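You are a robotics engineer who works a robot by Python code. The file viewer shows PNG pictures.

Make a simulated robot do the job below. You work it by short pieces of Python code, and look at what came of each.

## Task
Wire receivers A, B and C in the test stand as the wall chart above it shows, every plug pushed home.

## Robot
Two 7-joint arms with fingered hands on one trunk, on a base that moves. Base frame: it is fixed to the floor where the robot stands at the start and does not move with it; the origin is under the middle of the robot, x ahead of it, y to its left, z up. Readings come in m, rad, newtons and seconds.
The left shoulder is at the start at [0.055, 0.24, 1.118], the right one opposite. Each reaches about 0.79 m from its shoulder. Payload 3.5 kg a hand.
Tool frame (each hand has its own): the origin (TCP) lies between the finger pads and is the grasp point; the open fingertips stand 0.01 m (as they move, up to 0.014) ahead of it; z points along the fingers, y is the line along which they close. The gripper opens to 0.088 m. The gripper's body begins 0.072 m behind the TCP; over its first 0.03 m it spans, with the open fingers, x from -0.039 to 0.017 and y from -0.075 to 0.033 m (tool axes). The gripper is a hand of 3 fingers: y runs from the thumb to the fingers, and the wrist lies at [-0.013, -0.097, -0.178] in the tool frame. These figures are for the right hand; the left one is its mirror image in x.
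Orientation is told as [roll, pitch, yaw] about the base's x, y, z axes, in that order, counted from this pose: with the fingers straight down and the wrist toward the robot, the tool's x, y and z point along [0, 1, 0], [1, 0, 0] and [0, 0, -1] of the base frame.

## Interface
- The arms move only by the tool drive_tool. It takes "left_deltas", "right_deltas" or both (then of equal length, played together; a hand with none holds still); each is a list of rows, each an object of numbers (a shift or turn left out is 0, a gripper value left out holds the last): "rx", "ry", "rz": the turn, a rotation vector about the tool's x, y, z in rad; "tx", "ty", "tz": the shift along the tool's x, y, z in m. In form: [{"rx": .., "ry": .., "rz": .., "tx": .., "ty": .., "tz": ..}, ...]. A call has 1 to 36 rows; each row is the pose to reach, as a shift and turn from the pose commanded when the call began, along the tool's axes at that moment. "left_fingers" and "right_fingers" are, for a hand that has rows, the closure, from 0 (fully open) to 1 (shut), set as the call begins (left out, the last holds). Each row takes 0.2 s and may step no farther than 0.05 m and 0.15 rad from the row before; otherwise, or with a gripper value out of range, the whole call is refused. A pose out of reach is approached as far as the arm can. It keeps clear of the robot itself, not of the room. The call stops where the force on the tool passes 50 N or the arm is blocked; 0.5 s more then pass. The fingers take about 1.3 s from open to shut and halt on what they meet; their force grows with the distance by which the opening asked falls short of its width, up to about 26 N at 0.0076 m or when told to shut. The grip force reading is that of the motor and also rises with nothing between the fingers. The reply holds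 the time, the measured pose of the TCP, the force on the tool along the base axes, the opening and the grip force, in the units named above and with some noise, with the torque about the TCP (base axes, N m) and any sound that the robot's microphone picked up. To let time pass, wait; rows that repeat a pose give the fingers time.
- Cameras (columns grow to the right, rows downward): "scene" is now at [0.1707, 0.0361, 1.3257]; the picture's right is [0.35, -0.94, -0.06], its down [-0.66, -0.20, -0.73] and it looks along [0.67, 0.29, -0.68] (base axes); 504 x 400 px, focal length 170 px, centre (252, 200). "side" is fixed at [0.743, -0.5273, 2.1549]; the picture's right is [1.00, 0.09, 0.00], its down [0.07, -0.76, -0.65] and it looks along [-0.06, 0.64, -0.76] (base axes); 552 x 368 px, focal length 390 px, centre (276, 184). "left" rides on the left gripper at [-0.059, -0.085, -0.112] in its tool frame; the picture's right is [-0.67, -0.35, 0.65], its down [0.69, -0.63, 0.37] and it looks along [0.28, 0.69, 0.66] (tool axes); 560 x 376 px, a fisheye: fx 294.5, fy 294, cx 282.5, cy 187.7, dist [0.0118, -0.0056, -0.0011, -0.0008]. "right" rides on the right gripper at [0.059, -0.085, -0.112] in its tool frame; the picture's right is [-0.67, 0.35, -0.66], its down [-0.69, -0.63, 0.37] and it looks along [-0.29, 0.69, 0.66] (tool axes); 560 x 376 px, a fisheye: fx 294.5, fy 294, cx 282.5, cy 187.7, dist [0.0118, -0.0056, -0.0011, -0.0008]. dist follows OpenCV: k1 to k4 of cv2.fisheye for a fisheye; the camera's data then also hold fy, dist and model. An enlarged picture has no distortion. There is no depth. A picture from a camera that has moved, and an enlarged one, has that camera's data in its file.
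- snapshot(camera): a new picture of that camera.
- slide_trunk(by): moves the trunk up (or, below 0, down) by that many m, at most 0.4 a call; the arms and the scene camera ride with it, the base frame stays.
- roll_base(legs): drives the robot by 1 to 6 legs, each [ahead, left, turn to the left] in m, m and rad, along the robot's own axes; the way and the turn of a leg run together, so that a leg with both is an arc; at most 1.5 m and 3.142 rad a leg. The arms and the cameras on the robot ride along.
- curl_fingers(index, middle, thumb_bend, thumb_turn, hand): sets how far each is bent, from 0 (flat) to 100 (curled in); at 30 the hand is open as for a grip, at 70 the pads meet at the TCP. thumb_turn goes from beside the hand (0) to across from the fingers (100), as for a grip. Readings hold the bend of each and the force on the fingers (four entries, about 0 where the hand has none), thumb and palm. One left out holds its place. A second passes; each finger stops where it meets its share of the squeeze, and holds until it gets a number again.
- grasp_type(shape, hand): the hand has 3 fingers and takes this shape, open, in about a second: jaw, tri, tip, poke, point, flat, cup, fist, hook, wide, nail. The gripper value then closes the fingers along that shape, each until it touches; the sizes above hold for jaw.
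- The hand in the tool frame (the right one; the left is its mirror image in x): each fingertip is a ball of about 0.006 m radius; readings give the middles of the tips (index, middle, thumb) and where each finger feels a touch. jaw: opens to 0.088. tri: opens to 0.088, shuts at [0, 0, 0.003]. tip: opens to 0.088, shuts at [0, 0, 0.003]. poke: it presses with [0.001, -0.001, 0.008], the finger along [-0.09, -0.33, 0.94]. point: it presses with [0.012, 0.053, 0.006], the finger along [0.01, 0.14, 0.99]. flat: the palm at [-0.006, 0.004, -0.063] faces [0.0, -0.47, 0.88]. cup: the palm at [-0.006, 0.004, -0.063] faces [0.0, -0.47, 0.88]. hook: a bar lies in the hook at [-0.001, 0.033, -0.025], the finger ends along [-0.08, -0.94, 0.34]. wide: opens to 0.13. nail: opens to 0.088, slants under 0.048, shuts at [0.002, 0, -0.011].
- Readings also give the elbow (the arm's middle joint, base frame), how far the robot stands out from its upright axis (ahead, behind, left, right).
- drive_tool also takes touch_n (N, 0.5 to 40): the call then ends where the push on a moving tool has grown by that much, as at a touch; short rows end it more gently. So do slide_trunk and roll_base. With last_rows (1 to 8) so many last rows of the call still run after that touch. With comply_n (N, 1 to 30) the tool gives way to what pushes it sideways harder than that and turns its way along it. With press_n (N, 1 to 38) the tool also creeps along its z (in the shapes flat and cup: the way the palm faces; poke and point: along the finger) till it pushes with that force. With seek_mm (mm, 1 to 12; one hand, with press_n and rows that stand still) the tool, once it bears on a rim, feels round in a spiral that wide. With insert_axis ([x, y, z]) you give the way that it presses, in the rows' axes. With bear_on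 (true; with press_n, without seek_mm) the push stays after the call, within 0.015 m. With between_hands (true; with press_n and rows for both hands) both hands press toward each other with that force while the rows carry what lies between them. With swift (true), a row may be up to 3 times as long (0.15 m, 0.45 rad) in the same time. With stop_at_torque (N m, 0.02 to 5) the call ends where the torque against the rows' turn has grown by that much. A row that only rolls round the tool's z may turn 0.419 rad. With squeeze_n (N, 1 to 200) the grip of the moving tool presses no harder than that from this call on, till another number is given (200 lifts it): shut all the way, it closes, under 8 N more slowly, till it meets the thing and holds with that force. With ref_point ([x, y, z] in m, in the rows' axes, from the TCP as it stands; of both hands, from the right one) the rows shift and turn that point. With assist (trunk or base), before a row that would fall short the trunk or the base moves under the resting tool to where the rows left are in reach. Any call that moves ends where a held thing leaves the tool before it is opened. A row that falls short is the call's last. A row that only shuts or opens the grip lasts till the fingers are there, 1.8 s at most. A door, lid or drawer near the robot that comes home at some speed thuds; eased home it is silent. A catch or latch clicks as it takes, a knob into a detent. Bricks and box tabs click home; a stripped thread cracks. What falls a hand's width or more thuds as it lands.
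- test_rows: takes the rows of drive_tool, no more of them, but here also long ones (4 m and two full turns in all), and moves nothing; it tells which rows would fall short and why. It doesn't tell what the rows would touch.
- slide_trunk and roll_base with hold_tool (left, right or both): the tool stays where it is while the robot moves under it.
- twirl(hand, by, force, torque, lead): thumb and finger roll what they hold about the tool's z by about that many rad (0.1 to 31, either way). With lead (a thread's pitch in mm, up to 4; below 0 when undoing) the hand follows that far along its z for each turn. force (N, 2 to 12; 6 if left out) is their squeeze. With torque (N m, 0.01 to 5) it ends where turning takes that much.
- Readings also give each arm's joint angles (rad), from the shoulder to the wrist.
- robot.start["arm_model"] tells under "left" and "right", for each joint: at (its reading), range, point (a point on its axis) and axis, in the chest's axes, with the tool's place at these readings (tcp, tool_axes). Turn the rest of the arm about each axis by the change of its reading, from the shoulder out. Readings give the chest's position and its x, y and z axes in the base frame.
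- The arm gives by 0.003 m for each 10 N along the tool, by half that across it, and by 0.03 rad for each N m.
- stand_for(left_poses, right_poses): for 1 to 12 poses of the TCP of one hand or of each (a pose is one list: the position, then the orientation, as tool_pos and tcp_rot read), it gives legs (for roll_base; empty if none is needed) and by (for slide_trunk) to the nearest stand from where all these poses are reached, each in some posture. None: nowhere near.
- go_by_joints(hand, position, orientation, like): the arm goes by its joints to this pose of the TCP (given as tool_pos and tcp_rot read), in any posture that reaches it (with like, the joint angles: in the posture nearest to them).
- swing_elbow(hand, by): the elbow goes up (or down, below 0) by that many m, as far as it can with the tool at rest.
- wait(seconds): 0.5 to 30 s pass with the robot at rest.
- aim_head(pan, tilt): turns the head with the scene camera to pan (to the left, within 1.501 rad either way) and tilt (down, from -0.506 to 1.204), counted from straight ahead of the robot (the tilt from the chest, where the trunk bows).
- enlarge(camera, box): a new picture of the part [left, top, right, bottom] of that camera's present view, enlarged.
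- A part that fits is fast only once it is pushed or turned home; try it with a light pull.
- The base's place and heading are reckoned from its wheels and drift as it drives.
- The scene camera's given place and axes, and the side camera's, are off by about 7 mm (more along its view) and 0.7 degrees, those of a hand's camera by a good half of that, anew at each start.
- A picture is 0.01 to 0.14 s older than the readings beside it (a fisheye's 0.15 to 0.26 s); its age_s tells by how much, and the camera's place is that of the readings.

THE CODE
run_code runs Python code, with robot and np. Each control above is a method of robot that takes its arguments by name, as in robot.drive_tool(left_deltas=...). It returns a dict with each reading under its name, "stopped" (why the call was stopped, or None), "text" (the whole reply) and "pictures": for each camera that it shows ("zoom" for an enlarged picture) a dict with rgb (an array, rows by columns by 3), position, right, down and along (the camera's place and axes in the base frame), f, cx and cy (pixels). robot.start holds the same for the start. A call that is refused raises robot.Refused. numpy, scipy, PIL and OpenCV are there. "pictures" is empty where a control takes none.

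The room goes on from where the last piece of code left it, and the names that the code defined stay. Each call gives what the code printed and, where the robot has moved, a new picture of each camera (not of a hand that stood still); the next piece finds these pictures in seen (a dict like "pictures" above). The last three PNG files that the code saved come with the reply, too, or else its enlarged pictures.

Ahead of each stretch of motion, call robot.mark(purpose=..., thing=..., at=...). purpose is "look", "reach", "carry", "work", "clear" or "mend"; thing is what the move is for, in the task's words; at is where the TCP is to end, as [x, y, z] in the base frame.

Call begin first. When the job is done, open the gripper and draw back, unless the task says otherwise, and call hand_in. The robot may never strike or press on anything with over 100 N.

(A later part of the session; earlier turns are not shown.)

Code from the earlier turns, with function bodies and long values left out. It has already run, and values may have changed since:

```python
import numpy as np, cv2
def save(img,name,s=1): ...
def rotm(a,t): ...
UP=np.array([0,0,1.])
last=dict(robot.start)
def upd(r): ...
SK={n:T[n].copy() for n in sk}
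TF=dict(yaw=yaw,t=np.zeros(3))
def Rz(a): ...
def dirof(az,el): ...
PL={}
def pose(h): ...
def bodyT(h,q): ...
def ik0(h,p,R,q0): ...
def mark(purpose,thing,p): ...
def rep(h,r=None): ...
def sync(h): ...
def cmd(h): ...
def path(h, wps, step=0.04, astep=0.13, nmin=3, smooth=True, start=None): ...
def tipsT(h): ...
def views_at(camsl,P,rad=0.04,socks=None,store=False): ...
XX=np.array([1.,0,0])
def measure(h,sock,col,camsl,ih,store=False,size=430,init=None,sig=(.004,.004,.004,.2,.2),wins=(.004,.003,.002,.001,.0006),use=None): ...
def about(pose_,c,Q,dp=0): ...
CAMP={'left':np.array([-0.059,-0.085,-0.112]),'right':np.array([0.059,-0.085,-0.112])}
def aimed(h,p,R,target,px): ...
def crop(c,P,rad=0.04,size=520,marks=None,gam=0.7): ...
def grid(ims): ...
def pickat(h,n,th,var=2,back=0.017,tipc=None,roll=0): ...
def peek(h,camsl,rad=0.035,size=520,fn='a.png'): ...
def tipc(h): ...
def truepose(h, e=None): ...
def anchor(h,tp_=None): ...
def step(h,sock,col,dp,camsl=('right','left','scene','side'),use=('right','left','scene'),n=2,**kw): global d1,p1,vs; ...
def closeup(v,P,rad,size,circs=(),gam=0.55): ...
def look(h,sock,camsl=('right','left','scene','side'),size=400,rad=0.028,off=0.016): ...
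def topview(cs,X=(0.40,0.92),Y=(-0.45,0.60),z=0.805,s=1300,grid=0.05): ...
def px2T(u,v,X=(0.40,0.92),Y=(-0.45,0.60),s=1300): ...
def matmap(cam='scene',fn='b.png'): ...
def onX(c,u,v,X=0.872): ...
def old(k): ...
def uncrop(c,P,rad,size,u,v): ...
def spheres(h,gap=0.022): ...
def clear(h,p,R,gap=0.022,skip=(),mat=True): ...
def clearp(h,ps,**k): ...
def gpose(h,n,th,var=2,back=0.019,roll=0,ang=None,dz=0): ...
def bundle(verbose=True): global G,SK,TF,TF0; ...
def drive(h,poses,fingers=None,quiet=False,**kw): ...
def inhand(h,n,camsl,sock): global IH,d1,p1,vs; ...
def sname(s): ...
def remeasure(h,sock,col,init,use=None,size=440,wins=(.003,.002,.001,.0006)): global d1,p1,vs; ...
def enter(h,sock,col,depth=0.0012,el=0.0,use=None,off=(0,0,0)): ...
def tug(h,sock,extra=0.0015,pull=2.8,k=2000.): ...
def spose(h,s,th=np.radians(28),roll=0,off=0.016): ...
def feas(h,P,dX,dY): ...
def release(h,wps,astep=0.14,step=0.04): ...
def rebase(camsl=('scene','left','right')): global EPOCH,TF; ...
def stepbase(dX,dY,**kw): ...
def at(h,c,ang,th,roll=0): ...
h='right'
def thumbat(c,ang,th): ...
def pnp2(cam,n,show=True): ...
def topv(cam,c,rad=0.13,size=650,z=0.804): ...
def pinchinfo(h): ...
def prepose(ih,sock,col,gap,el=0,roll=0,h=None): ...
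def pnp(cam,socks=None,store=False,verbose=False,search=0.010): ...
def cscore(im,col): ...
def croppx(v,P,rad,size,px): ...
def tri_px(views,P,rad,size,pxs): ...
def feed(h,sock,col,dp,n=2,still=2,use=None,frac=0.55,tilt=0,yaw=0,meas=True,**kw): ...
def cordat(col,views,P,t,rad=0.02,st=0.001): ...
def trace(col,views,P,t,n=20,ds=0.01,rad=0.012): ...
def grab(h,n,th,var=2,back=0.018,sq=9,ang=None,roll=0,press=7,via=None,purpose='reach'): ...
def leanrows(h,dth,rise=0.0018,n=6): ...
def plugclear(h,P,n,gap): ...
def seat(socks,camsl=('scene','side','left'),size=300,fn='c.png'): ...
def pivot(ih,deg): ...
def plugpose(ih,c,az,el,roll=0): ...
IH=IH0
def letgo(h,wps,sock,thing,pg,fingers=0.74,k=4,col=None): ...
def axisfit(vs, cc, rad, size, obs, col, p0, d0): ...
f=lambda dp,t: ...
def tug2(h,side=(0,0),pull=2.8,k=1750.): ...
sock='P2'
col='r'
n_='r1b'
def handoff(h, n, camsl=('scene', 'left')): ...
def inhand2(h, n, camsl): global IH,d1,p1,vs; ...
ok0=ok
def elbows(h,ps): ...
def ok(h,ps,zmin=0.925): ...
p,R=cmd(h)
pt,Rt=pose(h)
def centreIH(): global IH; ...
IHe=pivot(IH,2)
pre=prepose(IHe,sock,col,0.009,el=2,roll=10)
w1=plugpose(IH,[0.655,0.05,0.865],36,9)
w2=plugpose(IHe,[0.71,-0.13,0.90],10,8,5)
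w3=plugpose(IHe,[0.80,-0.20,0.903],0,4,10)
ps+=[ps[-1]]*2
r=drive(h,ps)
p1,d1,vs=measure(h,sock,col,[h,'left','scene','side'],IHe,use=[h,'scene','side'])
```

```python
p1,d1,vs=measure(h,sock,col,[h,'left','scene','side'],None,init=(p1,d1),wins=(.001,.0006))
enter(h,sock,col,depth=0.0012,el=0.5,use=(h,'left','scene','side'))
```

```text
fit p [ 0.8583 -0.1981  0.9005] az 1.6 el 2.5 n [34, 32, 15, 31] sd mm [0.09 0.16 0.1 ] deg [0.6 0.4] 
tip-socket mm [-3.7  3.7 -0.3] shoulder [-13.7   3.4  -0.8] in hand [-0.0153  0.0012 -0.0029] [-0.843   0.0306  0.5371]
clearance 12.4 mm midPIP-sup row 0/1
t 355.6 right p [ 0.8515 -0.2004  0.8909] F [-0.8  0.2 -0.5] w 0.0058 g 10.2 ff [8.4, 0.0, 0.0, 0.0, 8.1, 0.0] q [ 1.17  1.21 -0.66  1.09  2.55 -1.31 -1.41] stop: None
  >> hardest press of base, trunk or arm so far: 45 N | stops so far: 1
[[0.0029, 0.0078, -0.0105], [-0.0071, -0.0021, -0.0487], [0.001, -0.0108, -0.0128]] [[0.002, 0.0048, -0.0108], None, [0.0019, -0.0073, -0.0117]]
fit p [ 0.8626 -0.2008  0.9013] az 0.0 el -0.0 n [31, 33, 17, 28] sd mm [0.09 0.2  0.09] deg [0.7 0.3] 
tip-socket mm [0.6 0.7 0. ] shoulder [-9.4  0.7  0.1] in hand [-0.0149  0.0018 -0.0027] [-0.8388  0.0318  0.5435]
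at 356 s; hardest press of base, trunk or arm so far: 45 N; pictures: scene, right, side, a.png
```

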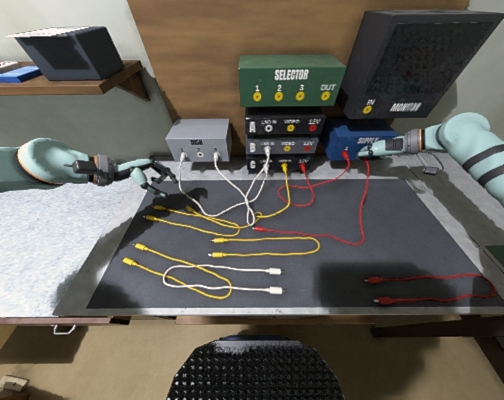

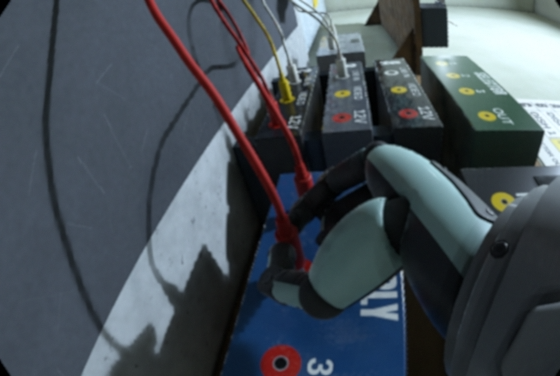

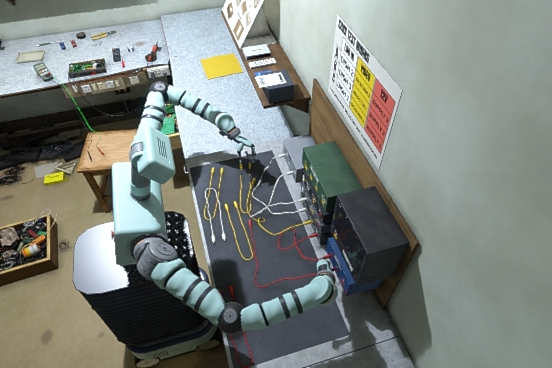

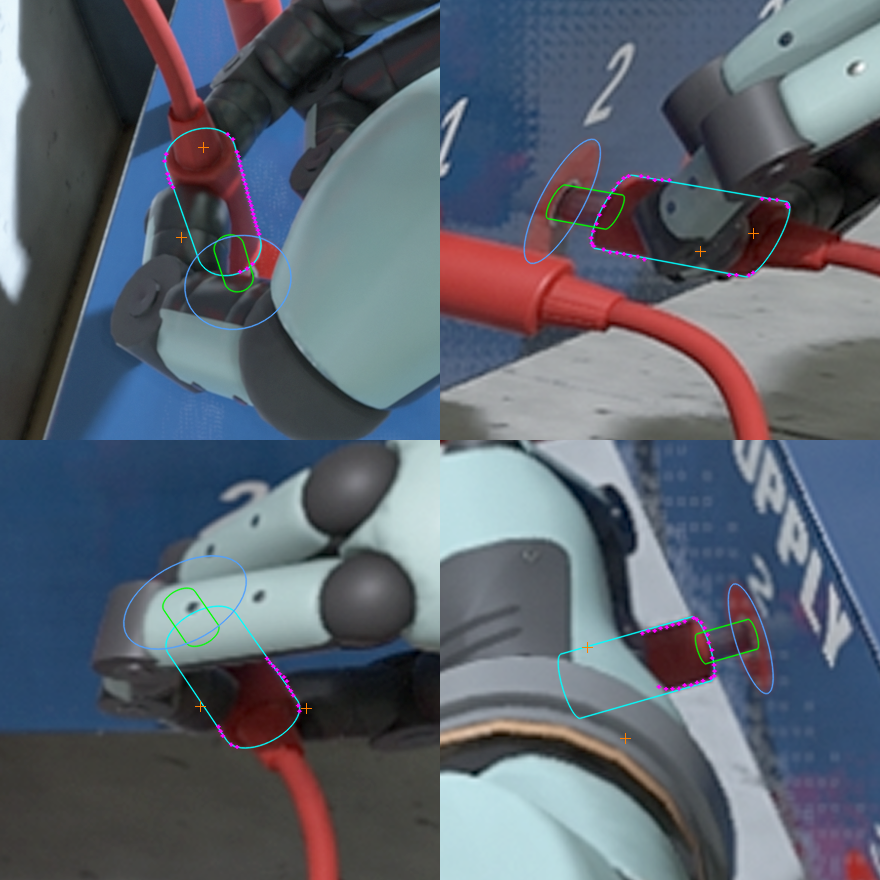

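```python
ALL=lambda:(h,'left' if h=='right' else 'right','scene','side')
def feed2(h,dp,n=3,still=2,first=None,tilt=0,yaw=0,exp=None,use=None,**kw):
    # like feed, but the sideways correction comes in the first row
    p,R=cmd(h);dp=np.array(dp,float);c=p+R@np.array(last[h+'_fingertips'])[[0,2]].mean(0);f0=np.array([0,*(first or (0,0))])
    f=lambda s: about((p,R),c,rotm(UP,np.radians(yaw)*s)@rotm(np.array([0,1.,0]),-np.radians(tilt)*s),dp*s+f0)
    ss=[(i+1)/n for i in range(n)]
    if first: ss=[0.4/n]+ss
    ps=[f(s) for s in ss]+[f(1)]*still
    print('clear',clear(h,*ps[-1],gap=0.008,skip=(sock,)))
    r=drive(h,ps,**kw);print(last[h+'_fingertips'],last.get(h+'_touch'))
    F=-(Rz(TF['yaw']).T@np.array(last[h+'_contact_force']))[0]
    x=min(0,p1[0]-SK[sock][0]+dp[0]-(F-F0[0])/1800) if exp is None else exp
    if 'snap' in r['text']: x=-0.0004
    F0[0]=F
    remeasure(h,sock,col,(SK[sock]+XX*x,XX),use or ALL());return r
F0=[0.8]
r=feed2(h,[0.006,-0.0003,-0.0003],first=(-0.0007,0))
```

```text
clear (np.float64(0.013211166648070989), 'midPIP', 'sup')
t 356.9 right p [ 0.8548 -0.201   0.8906] F [-5.8  0.2 -0.8] w 0.0063 g 9.9 ff [10.6, 0.1, 0.0, 0.0, 9.2, 0.1] q [ 1.18  1.19 -0.66  1.05  2.55 -1.33 -1.42] stop: None
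  >> hardest press of base, trunk or arm so far: 45 N | stops so far: 1
[[0.0029, 0.0078, -0.0105], [-0.0071, -0.0021, -0.0487], [0.0024, -0.0113, -0.0122]] [[0.0024, 0.0043, -0.0099], None, [0.0022, -0.0069, -0.0127]]
fit p [ 0.8658 -0.2011  0.901 ] az 2.2 el 2.2 n [32, 34, 19, 26] sd mm [0.1  0.17 0.1 ] deg [0.6 0.4] 
tip-socket mm [3.8 0.8 0.1] shoulder [-6.2  0.4 -0.3] in hand [-0.0148  0.0021 -0.0026] [-0.8522  0.0756  0.5178]
at 357 s; hardest press of base, trunk or arm so far: 45 N; pictures: scene, right, side, a.png
```

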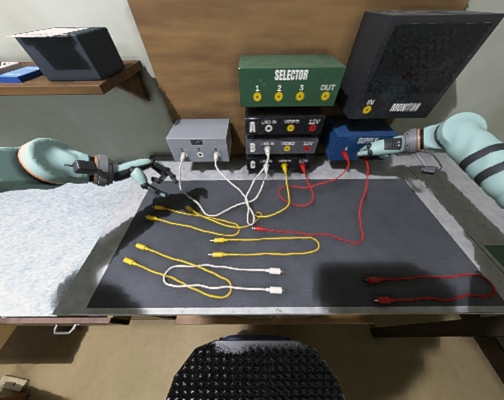

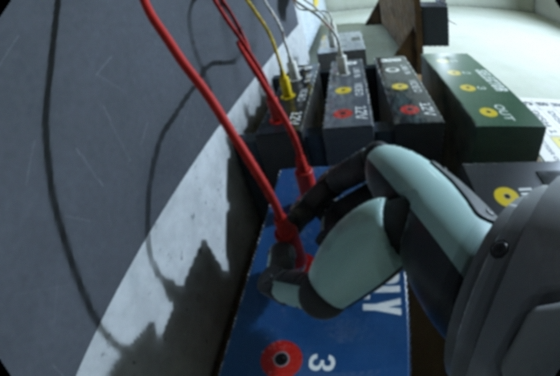

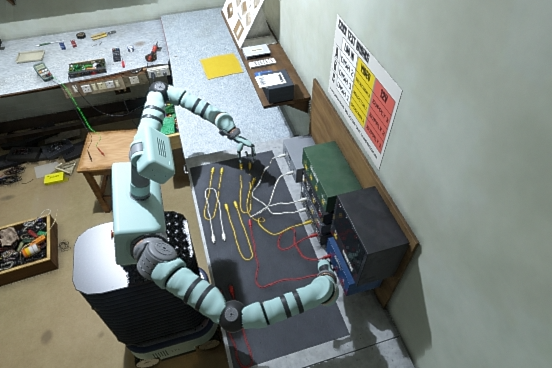

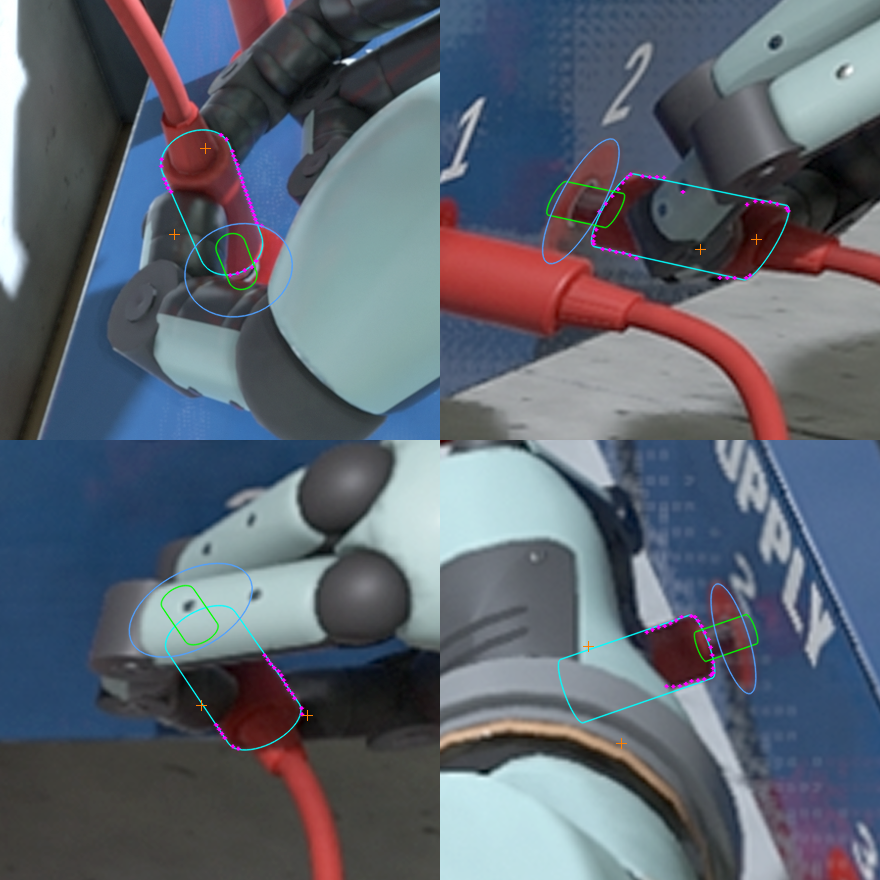

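```python
r=feed2(h,[0.0095,0.0003,0.0004],n=4,still=1,fingers=1.0,squeeze_n=18)
```

```text
clear (np.float64(0.003711166648070925), 'midPIP', 'sup')
t 358.4 right p [ 0.8666 -0.1998  0.8859] F [ -4.8   4.2 -11.1] w 0.0004 g 18.3 ff [16.2, 0.0, 0.1, 0.0, 12.8, 0.0] q [ 1.22  1.15 -0.66  0.98  2.54 -1.36 -1.44] stop: None
  >> hardest press of base, trunk or arm so far: 45 N | stops so far: 1
[[0.0037, 0.003, -0.0124], [-0.0071, -0.0021, -0.0487], [0.0035, -0.0065, -0.0129]] [[0.0027, -0.0003, -0.0129], None, [0.0026, -0.002, -0.0126]]
fit p [ 0.8729 -0.1976  0.9005] az 3.6 el -10.8 n [40, 14, 7, 17] sd mm [0.13 0.22 0.15] deg [1.2 0.5] 
tip-socket mm [10.7  4.5 -2.6] shoulder [ 0.9  3.8 -0.7] in hand [-0.0128  0.0048 -0.0085] [-0.7176  0.0565  0.6942]
at 358 s; hardest press of base, trunk or arm so far: 45 N; pictures: scene, right, side, a.png
```

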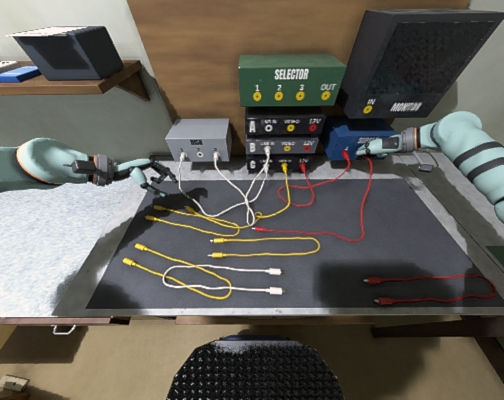

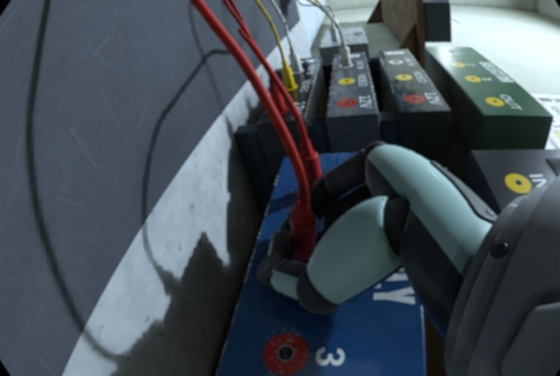

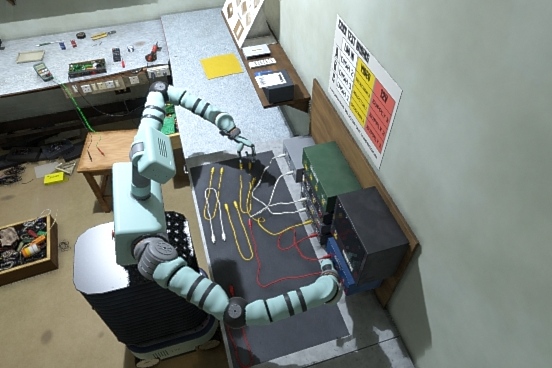

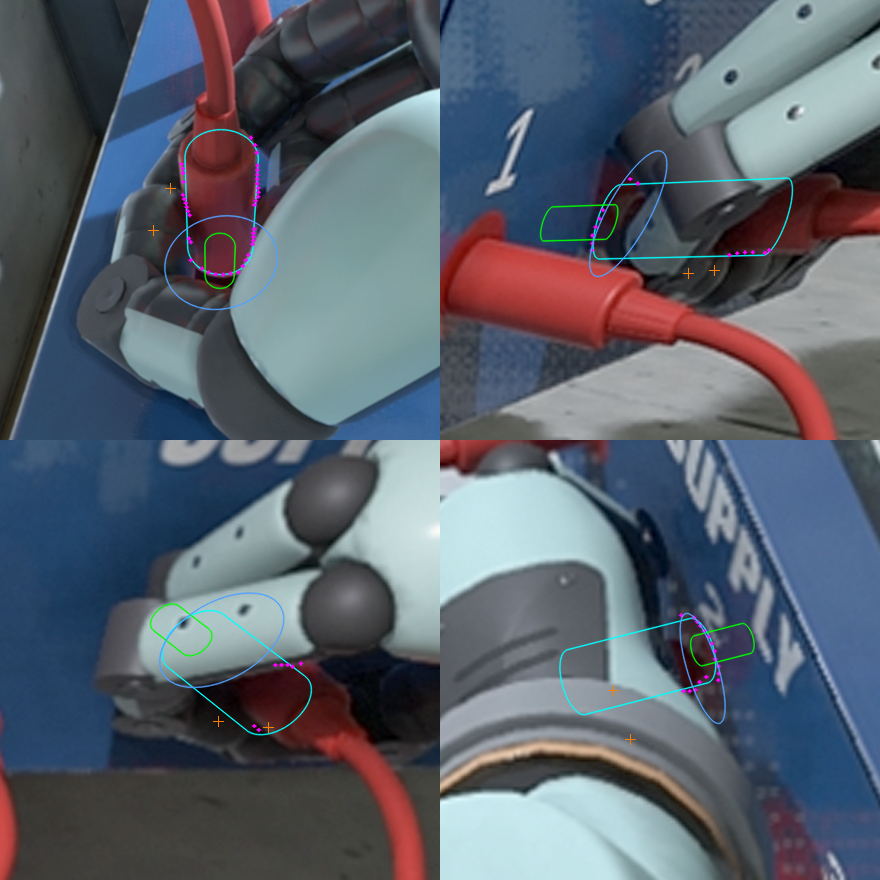

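```python
cc=SK[sock]-XX*0.018
vs=views_at([h,'left','scene','side'],cc,rad=0.04)
save(grid([crop(v,cc,0.03,600,gam=0.6) for v in vs]),'a.png');print(tipsT(h)-SK[sock],cmd(h)[0]-pose(h)[0])
```

```text
[[-0.0151  0.0035 -0.0065]
 [-0.0259 -0.0075  0.0285]
 [-0.0155 -0.0059 -0.0076]] [-0.0011 -0.0022  0.0059]
at 358 s; hardest press of base, trunk or arm so far: 45 N; pictures: a.png
```

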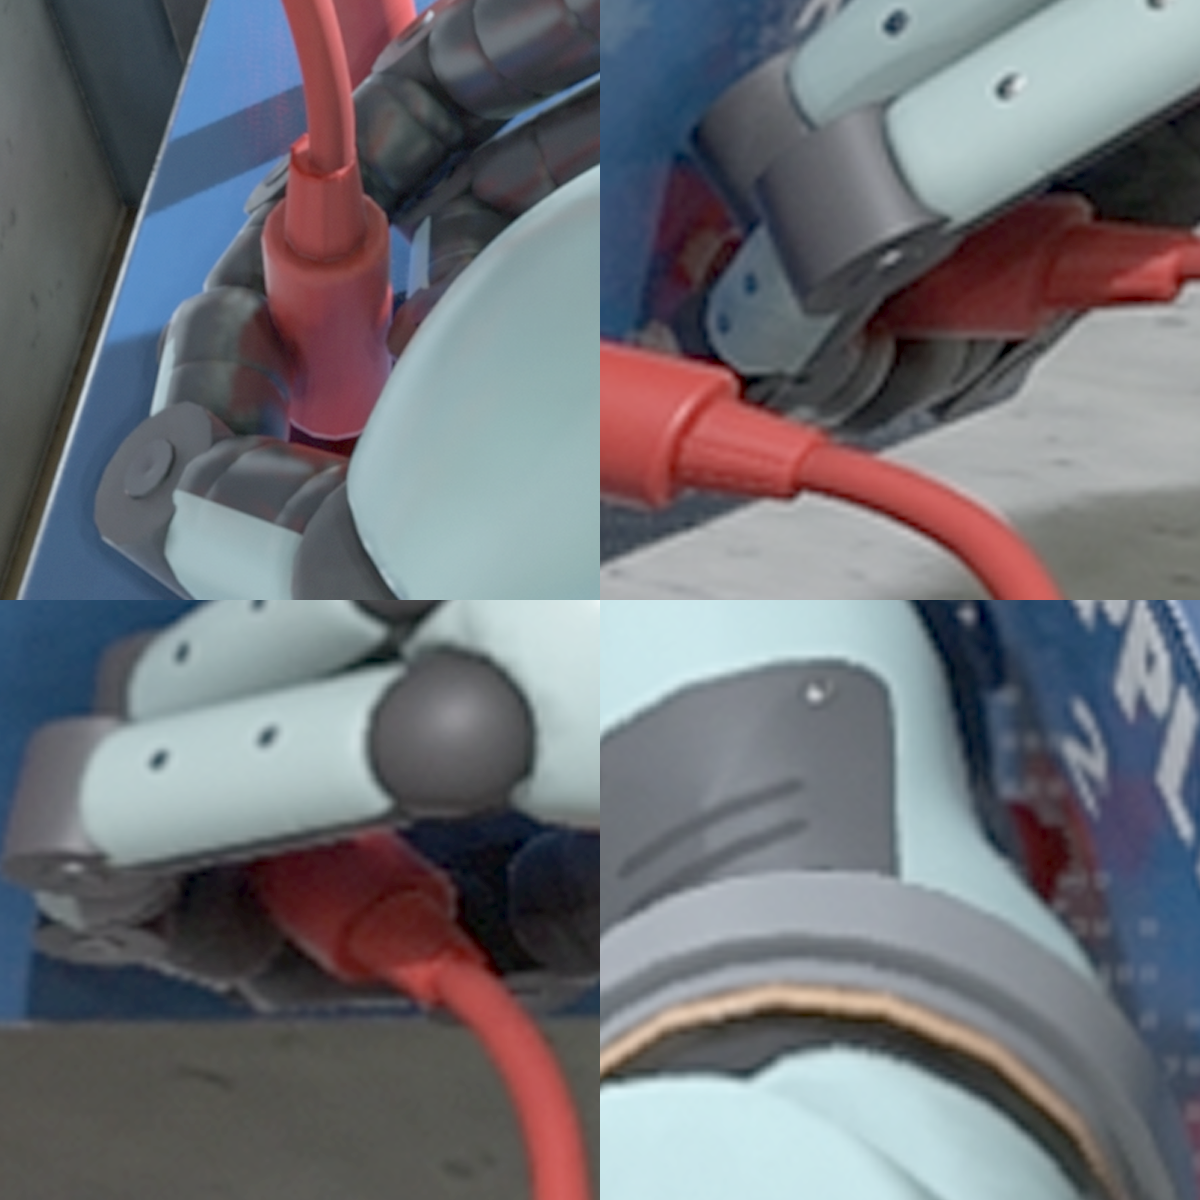

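```python
pa,da=axisfit(vs,cc,0.03,600,[(0,'boot',(325,160)),(1,'boot',(572,265)),(2,'boot',(445,372)),(0,'rear',(326,238)),(1,'rear',(462,265)),(2,'rear',(398,322)),(0,'sh',(332,395))],col,SK[sock]-XX*0.004,dirof(0,-0.2))
print(np.round((pa-SK[sock])*1000,1),np.round((pa+da*0.01-SK[sock])*1000,1))
p1,d1,vs2=measure(h,sock,col,[h,'left','scene','side'],None,init=(pa,da),size=450,wins=(.001,.0006),sig=(.001,.001,.001,.04,.04),use=(h,'left','scene'))
```

```text
[ 0.8677 -0.2029  0.9024] [ 1.2892 -8.8095] 0.00935088384210173 res [ 0.   0.4  0.  -0.3  0.1  0.3  0.1 -0.3 -0.2 -0.4 -0.3  0.6  0.   0.2
  0.1]
[-4.3 -1.4  1.1] [ 5.6 -1.2 -0.4]
fit p [ 0.868  -0.2028  0.9019] az 1.2 el -9.5 n [33, 21, 30] sd mm [0.19 0.33 0.16] deg [1.  0.5] 
tip-socket mm [ 5.9 -1.1 -1. ] shoulder [-4.  -1.3  0.6] in hand [-0.01   -0.0002 -0.0129] [-0.7383  0.0194  0.6742]
at 358 s; hardest press of base, trunk or arm so far: 45 N; pictures: a.png
```

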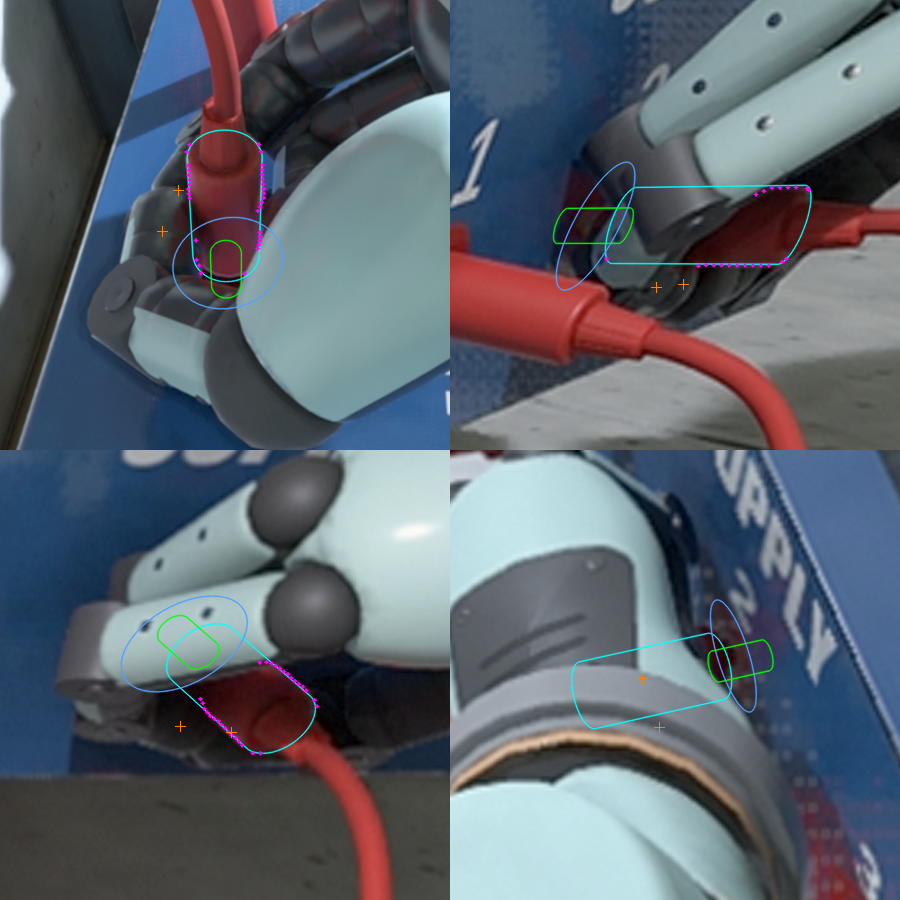

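```python
p,R=cmd(h);tg=p+np.array([-0.0126,0,0.001]);mark('mend','red lead plug in SUPPLY 2',tg)
ps=[(p+[-0.002,0,-0.002],R),(p+[-0.003,0,-0.001],R),(p+[-0.008,0,0.0005],R),(tg,R),(tg,R),(tg,R)]
r=drive(h,ps,fingers=0.8);print(last[h+'_fingertips'],last[h+'_touch'])
remeasure(h,sock,col,(SK[sock]-XX*0.005,XX),ALL())
tp_=truepose(h);print('tips true',np.round((np.array(last[h+'_fingertips'])@tp_[1].T+tp_[0]-SK[sock])*1000,1),'reading',np.round((tipsT(h)-SK[sock])*1000,1))
```

```text
t 359.6 right p [ 0.8545 -0.2013  0.8916] F [ 0.5 -1.   0. ] w 0.0189 g 0.0 ff [0.0, 0.0, 0.0, 0.0, 0.0, 0.1] q [ 1.18  1.2  -0.65  1.07  2.54 -1.33 -1.41] stop: None
  >> hardest press of base, trunk or arm so far: 45 N | stops so far: 1
[[0.0025, 0.0153, -0.0099], [-0.0075, -0.0039, -0.0397], [0.0012, -0.0162, -0.0105]] None
fit p [ 0.8672 -0.201   0.9021] az 2.4 el -2.7 n [40, 32, 30, 27] sd mm [0.1  0.15 0.12] deg [0.5 0.4] 
tip-socket mm [5.2 0.9 0.3] shoulder [-4.8  0.5  0.8] in hand [-0.0162  0.0025 -0.0018] [-0.8085  0.063   0.5851]
tips true [[-23.   16.2   0.5]
 [-31.3  -7.7  27.2]
 [-23.1 -15.   -3.8]] reading [[-24.5  14.2  -0.1]
 [-32.9  -9.7  26.6]
 [-24.7 -17.   -4.4]]
at 360 s; hardest press of base, trunk or arm so far: 45 N; pictures: scene, right, side, a.png
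```

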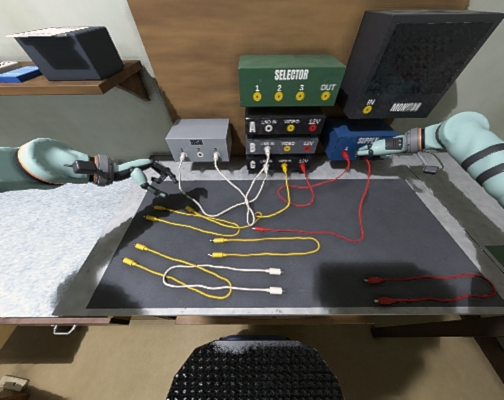

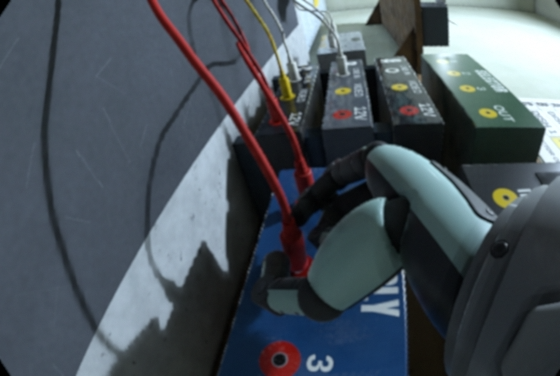

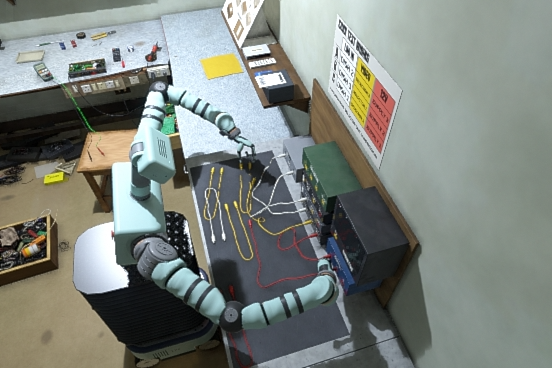

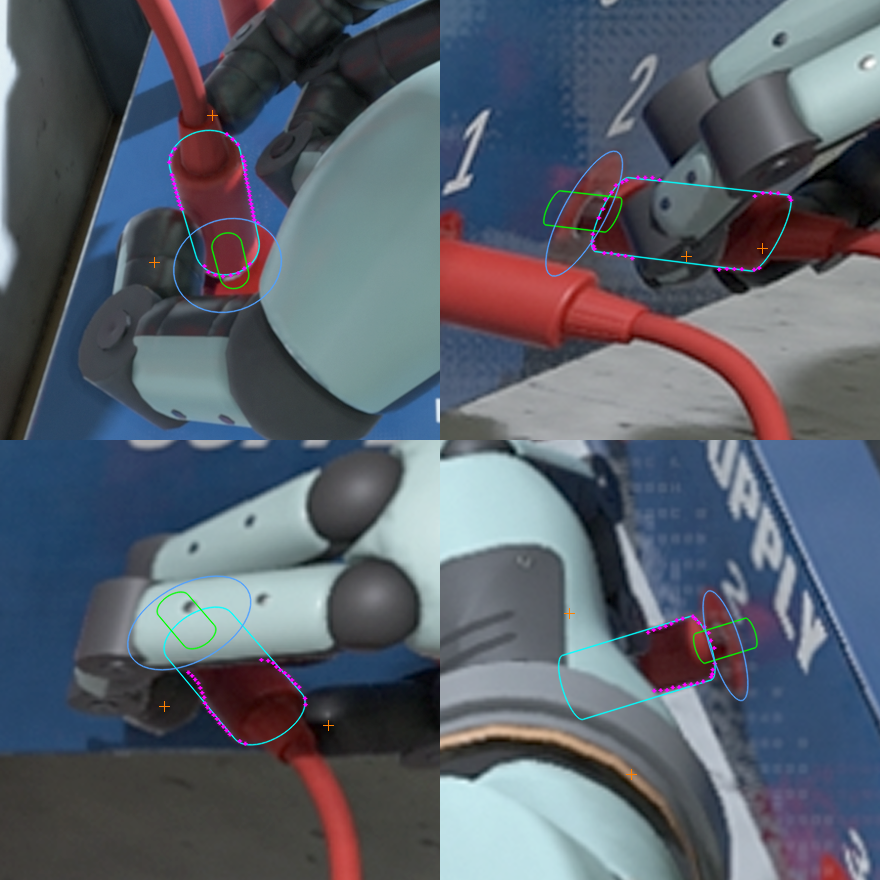

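```python
p,R=cmd(h);tg=p+np.array([-0.0005,0,0.002])
r=drive(h,[(tg,R)]*6,fingers=1.0,squeeze_n=12);print(last[h+'_fingertips'],last[h+'_touch'])
remeasure(h,sock,col,(p1,d1),ALL())
def offs(h):
    global IH
    pt,Rt=truepose(h);IH=(Rt.T@(p1-pt),Rt.T@d1);pinchinfo(h);t=np.array(last[h+'_fingertips'])[[0,2]]@Rt.T+pt;c=t.mean(0);s=(p1-c)@d1;print('axis-pinch (table)',np.round((p1-s*d1-c)*1000,1),'pinch-socket',np.round((c-SK[sock])*1000,1))
offs(h)
```

```text
t 361.2 right p [ 0.8554 -0.2013  0.8934] F [-0.4 -0.1 -0.3] w 0.0062 g 12.3 ff [9.3, 0.0, 0.1, 0.0, 9.7, 0.0] q [ 1.18  1.2  -0.65  1.07  2.54 -1.33 -1.41] stop: None
  >> hardest press of base, trunk or arm so far: 45 N | stops so far: 1
[[0.0042, 0.0077, -0.0111], [-0.0067, -0.0032, -0.0463], [0.0023, -0.0118, -0.0118]] [[0.0038, 0.0039, -0.0101], None, [0.0017, -0.0079, -0.012]]
fit p [ 0.867 -0.201  0.902] az 1.3 el -3.4 n [25, 32, 13, 26] sd mm [0.11 0.17 0.1 ] deg [0.6 0.4] 
tip-socket mm [5.  0.7 0.1] shoulder [-5.   0.5  0.7] in hand [-0.0143  0.0021 -0.0008] [-0.8035  0.0431  0.5938]
pinch 20.3 mm behind shoulder; axis-pinch [-0.5  0.7 -0.7] theta 36.5 yaw 2.1
axis-pinch (table) [0.  0.5 1. ] pinch-socket [-25.3  -0.5   0.9]
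at 361 s; hardest press of base, trunk or arm so far: 45 N; pictures: scene, right, side, a.png
```

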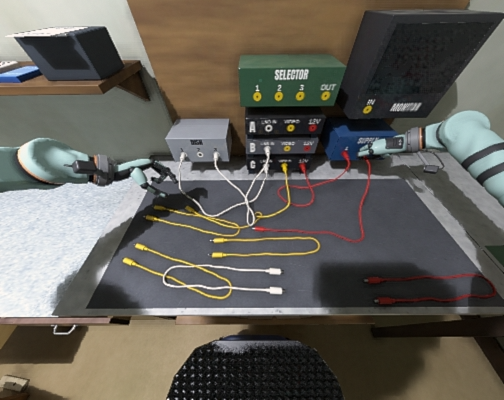

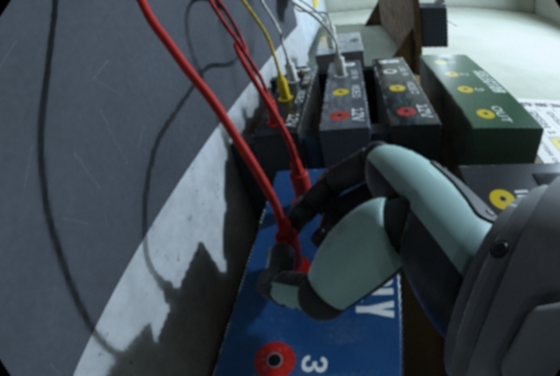

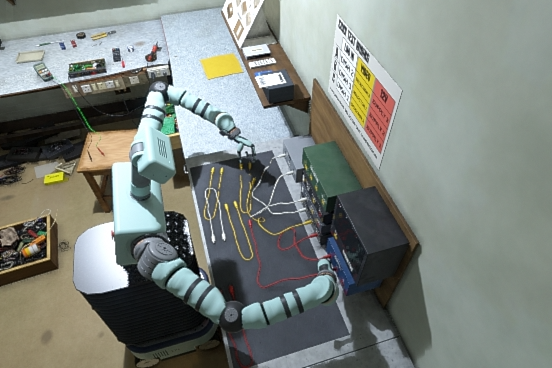

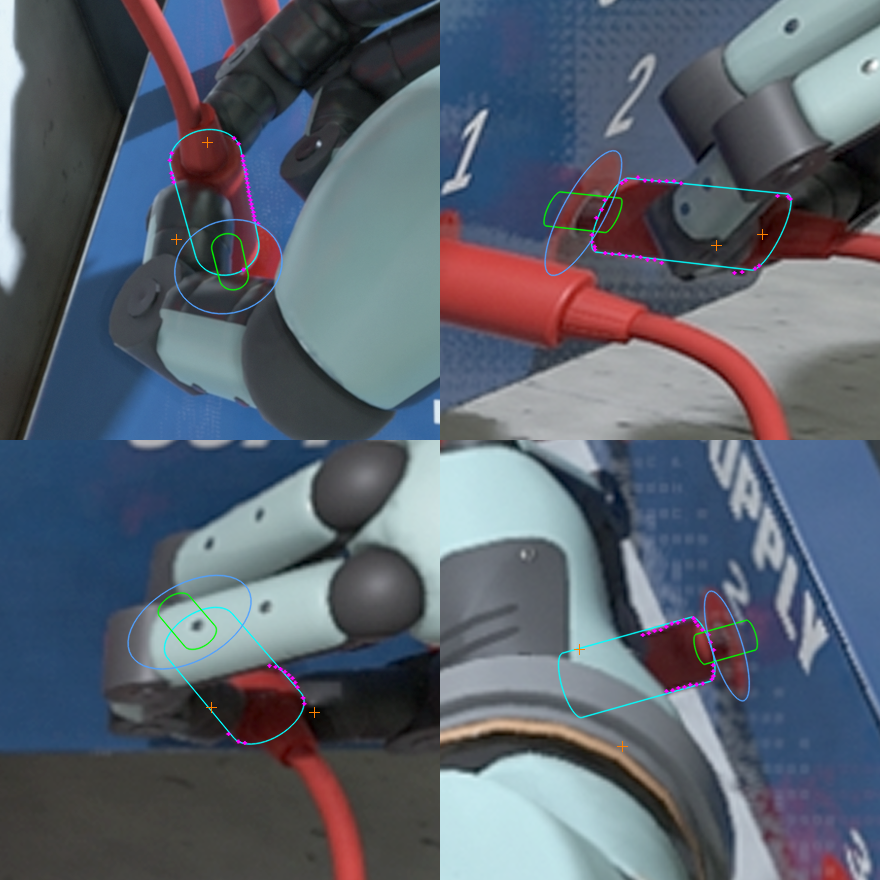

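```python
def push(h,dx,dy=0,dz=0,sq=20,tilt=0,yaw=0,pre=(0,0),lead=3,n=4):
    # squeeze builds up in the first, slow rows (which also square the plug); then the push
    p,R=cmd(h);c=p+R@np.array(last[h+'_fingertips'])[[0,2]].mean(0)
    f=lambda a,s: about((p,R),c,rotm(UP,np.radians(yaw)*a)@rotm(np.array([0,1.,0]),-np.radians(tilt)*a),np.array([0.001*a+(dx-0.001)*s,pre[0]*a+dy*s,pre[1]*a+dz*s]))
    ps=[f((i+1)/lead,0) for i in range(lead)]+[f(1,(i+1)/n) for i in range(n)]+[f(1,1)]
    print('clear',clear(h,*ps[-1],gap=0.008,skip=(sock,)))
    r=drive(h,ps,fingers=1.0,squeeze_n=sq);print(last[h+'_fingertips'],last.get(h+'_touch'))
    remeasure(h,sock,col,(SK[sock]-XX*(0.0004 if 'snap' in r['text'] else 0.004),XX),ALL());return r
mark('work','red lead plug into SUPPLY 2',cmd(h)[0]+XX*0.005)
r=push(h,0.0118,dy=-0.0004,dz=-0.0005,sq=20,tilt=2,pre=(0.0003,-0.0015))
```

```text
clear (np.float64(0.005932610031125891), 'midPIP', 'sup')
t 363.3 right p [ 0.8659 -0.1986  0.8888] F [-7.4  4.7 -6.3] w 0.0 g 20.3 ff [22.9, 0.1, 0.1, 0.1, 0.1, 0.1] q [ 1.18  1.16 -0.63  1.03  2.52 -1.32 -1.47] stop: None
  >> hardest press of base, trunk or arm so far: 45 N | stops so far: 1
[[0.0032, 0.0015, -0.0118], [-0.0076, -0.0023, -0.0504], [0.004, -0.0058, -0.0128]] [[0.0029, -0.0014, -0.0117], None, None]
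fit p [ 0.868  -0.2008  0.903 ] az -3.6 el 9.3 n [13, 6, 3, 13] sd mm [0.22 0.23 0.24] deg [1.  0.9] 
tip-socket mm [5.8 0.  3.3] shoulder [-4.   0.6  1.7] in hand [-0.0099  0.0003 -0.0106] [-0.9048 -0.0158  0.4255]
at 363 s; hardest press of base, trunk or arm so far: 45 N; pictures: scene, right, side, a.png
```

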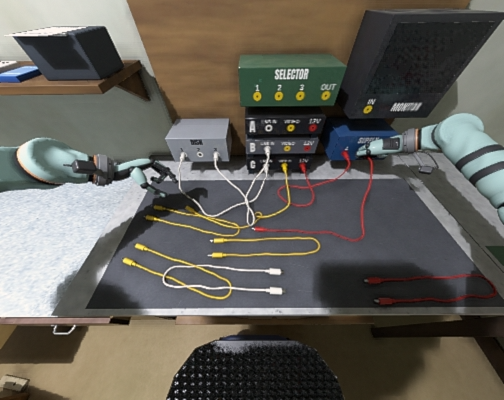

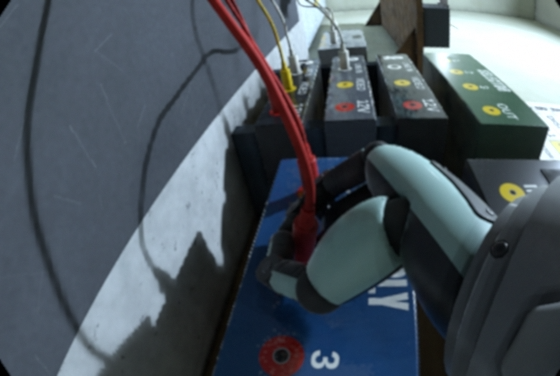

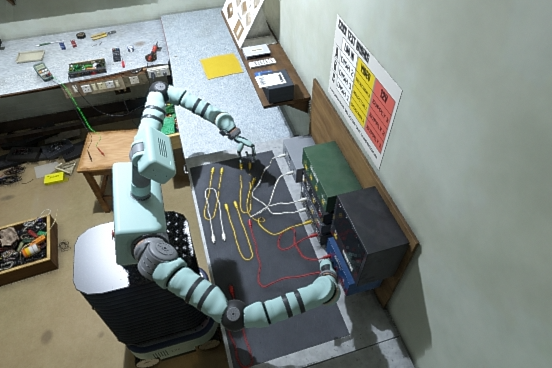

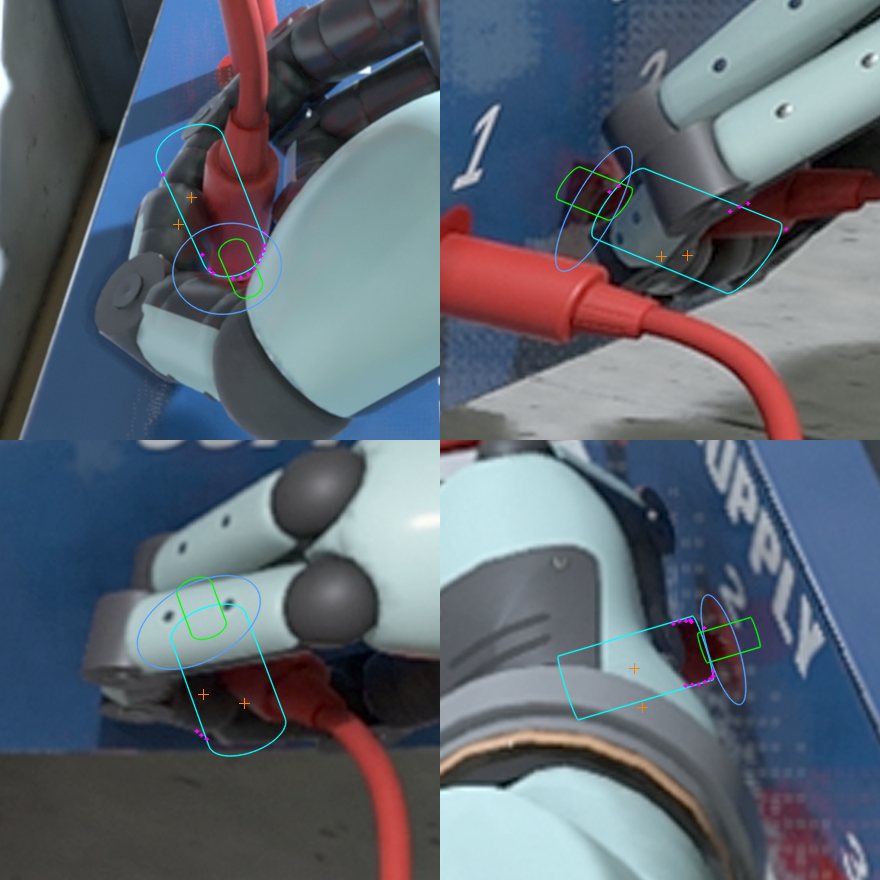

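```python
p,R=cmd(h);tg=p+np.array([-0.024,0.0006,0.0036]);mark('mend','red lead plug in SUPPLY 2',tg)
ps=[(p+[-0.003,0,-0.002],R),(p+[-0.004,0,-0.001],R),(p+[-0.009,0,0.001],R),(p+[-0.018,0.0003,0.003],R),(tg,R),(tg,R),(tg,R)]
r=drive(h,ps,fingers=0.82,squeeze_n=7);print(last[h+'_fingertips'],last[h+'_touch'])
remeasure(h,sock,col,(SK[sock]+[-0.005,0,0.0008],dirof(0,-0.08)),ALL());offs(h)
```

```text
t 364.7 right p [ 0.8424 -0.2001  0.8954] F [-0.1 -0.2  0.1] w 0.0172 g 0.1 ff [0.0, 0.1, 0.0, 0.0, 0.0, 0.0] q [ 1.1   1.24 -0.6   1.18  2.53 -1.26 -1.43] stop: None
  >> hardest press of base, trunk or arm so far: 45 N | stops so far: 1
[[0.0021, 0.0145, -0.0104], [-0.0081, -0.0041, -0.0405], [0.0021, -0.015, -0.0114]] None
fit p [ 0.8664 -0.2007  0.9025] az -0.5 el -2.8 n [21, 42, 4, 51] sd mm [0.12 0.14 0.1 ] deg [0.6 0.5] 
tip-socket mm [4.3 0.6 0.7] shoulder [-5.6  0.7  1.2] in hand [-0.0237  0.001   0.0079] [-0.7919  0.003   0.6107]
pinch 30.1 mm behind shoulder; axis-pinch [ 0.1 -0.9  0.1] theta 37.7 yaw 0.0
axis-pinch (table) [-0.  -0.9 -0.3] pinch-socket [-35.7   1.9   3. ]
at 365 s; hardest press of base, trunk or arm so far: 45 N; pictures: scene, right, side, a.png
```

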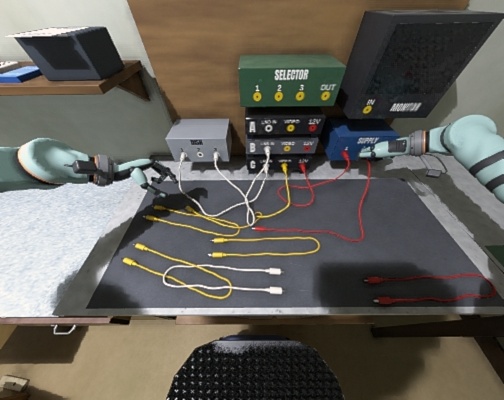

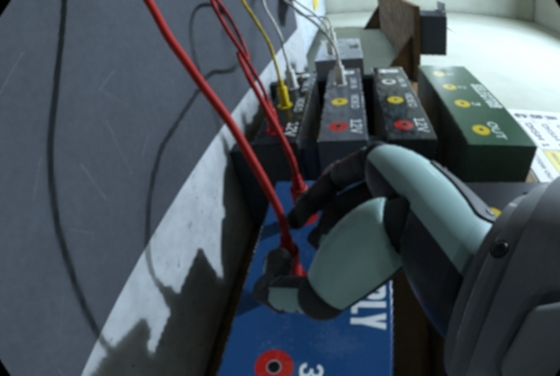

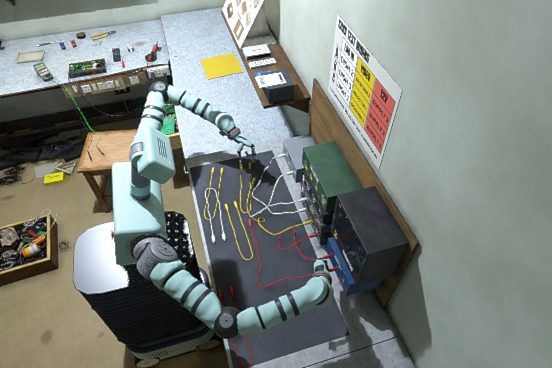

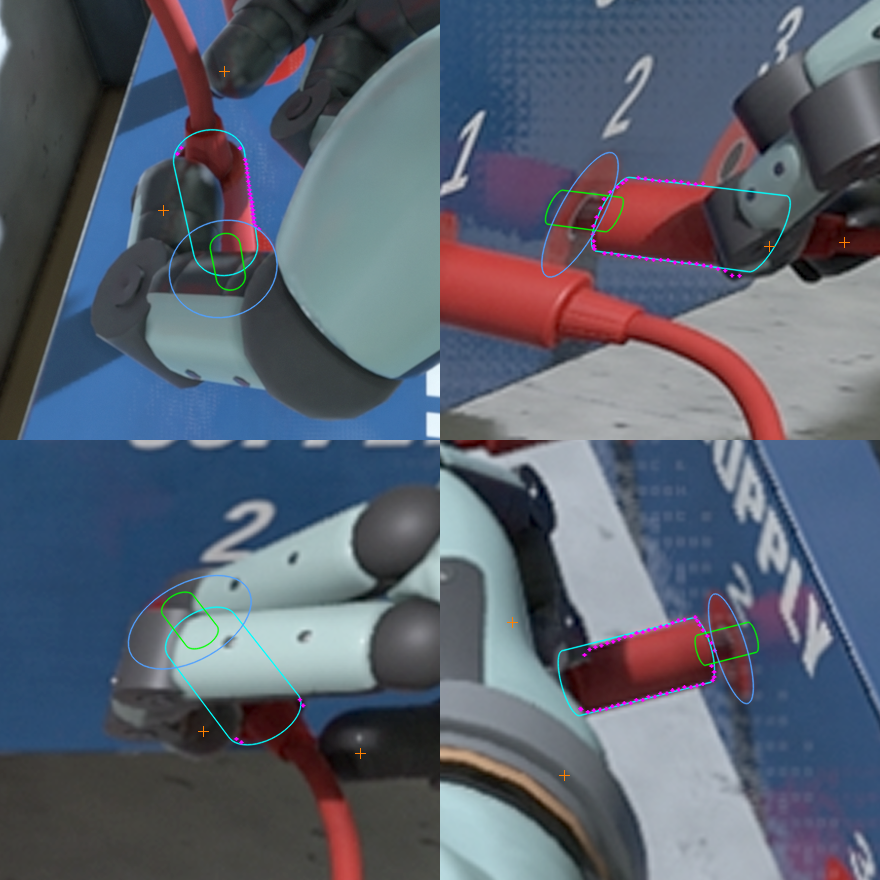

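```python
p,R=cmd(h);tg=p+np.array([-0.001,0,-0.0006])
r=drive(h,[(tg,R)]*6,fingers=1.0,squeeze_n=7);print(last[h+'_fingertips'],last[h+'_touch'])
remeasure(h,sock,col,(p1,d1),('left','side'));offs(h)
```

```text
t 366.4 right p [ 0.8419 -0.2007  0.8956] F [-0.9  0.5  0. ] w 0.0006 g 6.7 ff [5.5, 0.0, 0.0, 0.1, 5.5, 0.0] q [ 1.1   1.25 -0.6   1.18  2.53 -1.26 -1.43] stop: None
  >> hardest press of base, trunk or arm so far: 45 N | stops so far: 1
[[0.0042, 0.0052, -0.0098], [-0.0078, -0.0025, -0.0447], [0.0021, -0.0086, -0.0119]] [[0.0026, 0.0007, -0.0105], None, [0.0017, -0.0055, -0.0108]]
fit p [ 0.8663 -0.2007  0.9022] az -0.2 el -3.3 n [52, 52] sd mm [0.11 0.14 0.11] deg [0.6 0.4] 
tip-socket mm [4.3 0.7 0.4] shoulder [-5.7  0.7  0.9] in hand [-0.0237  0.0016  0.0086] [-0.7859  0.0071  0.6183]
pinch 32.4 mm behind shoulder; axis-pinch [-0.5  1.3 -0.7] theta 38.2 yaw 0.3
axis-pinch (table) [0.1 1.1 1.1] pinch-socket [-38.1  -0.3   1.7]
at 366 s; hardest press of base, trunk or arm so far: 45 N; pictures: scene, right, side, a.png
```

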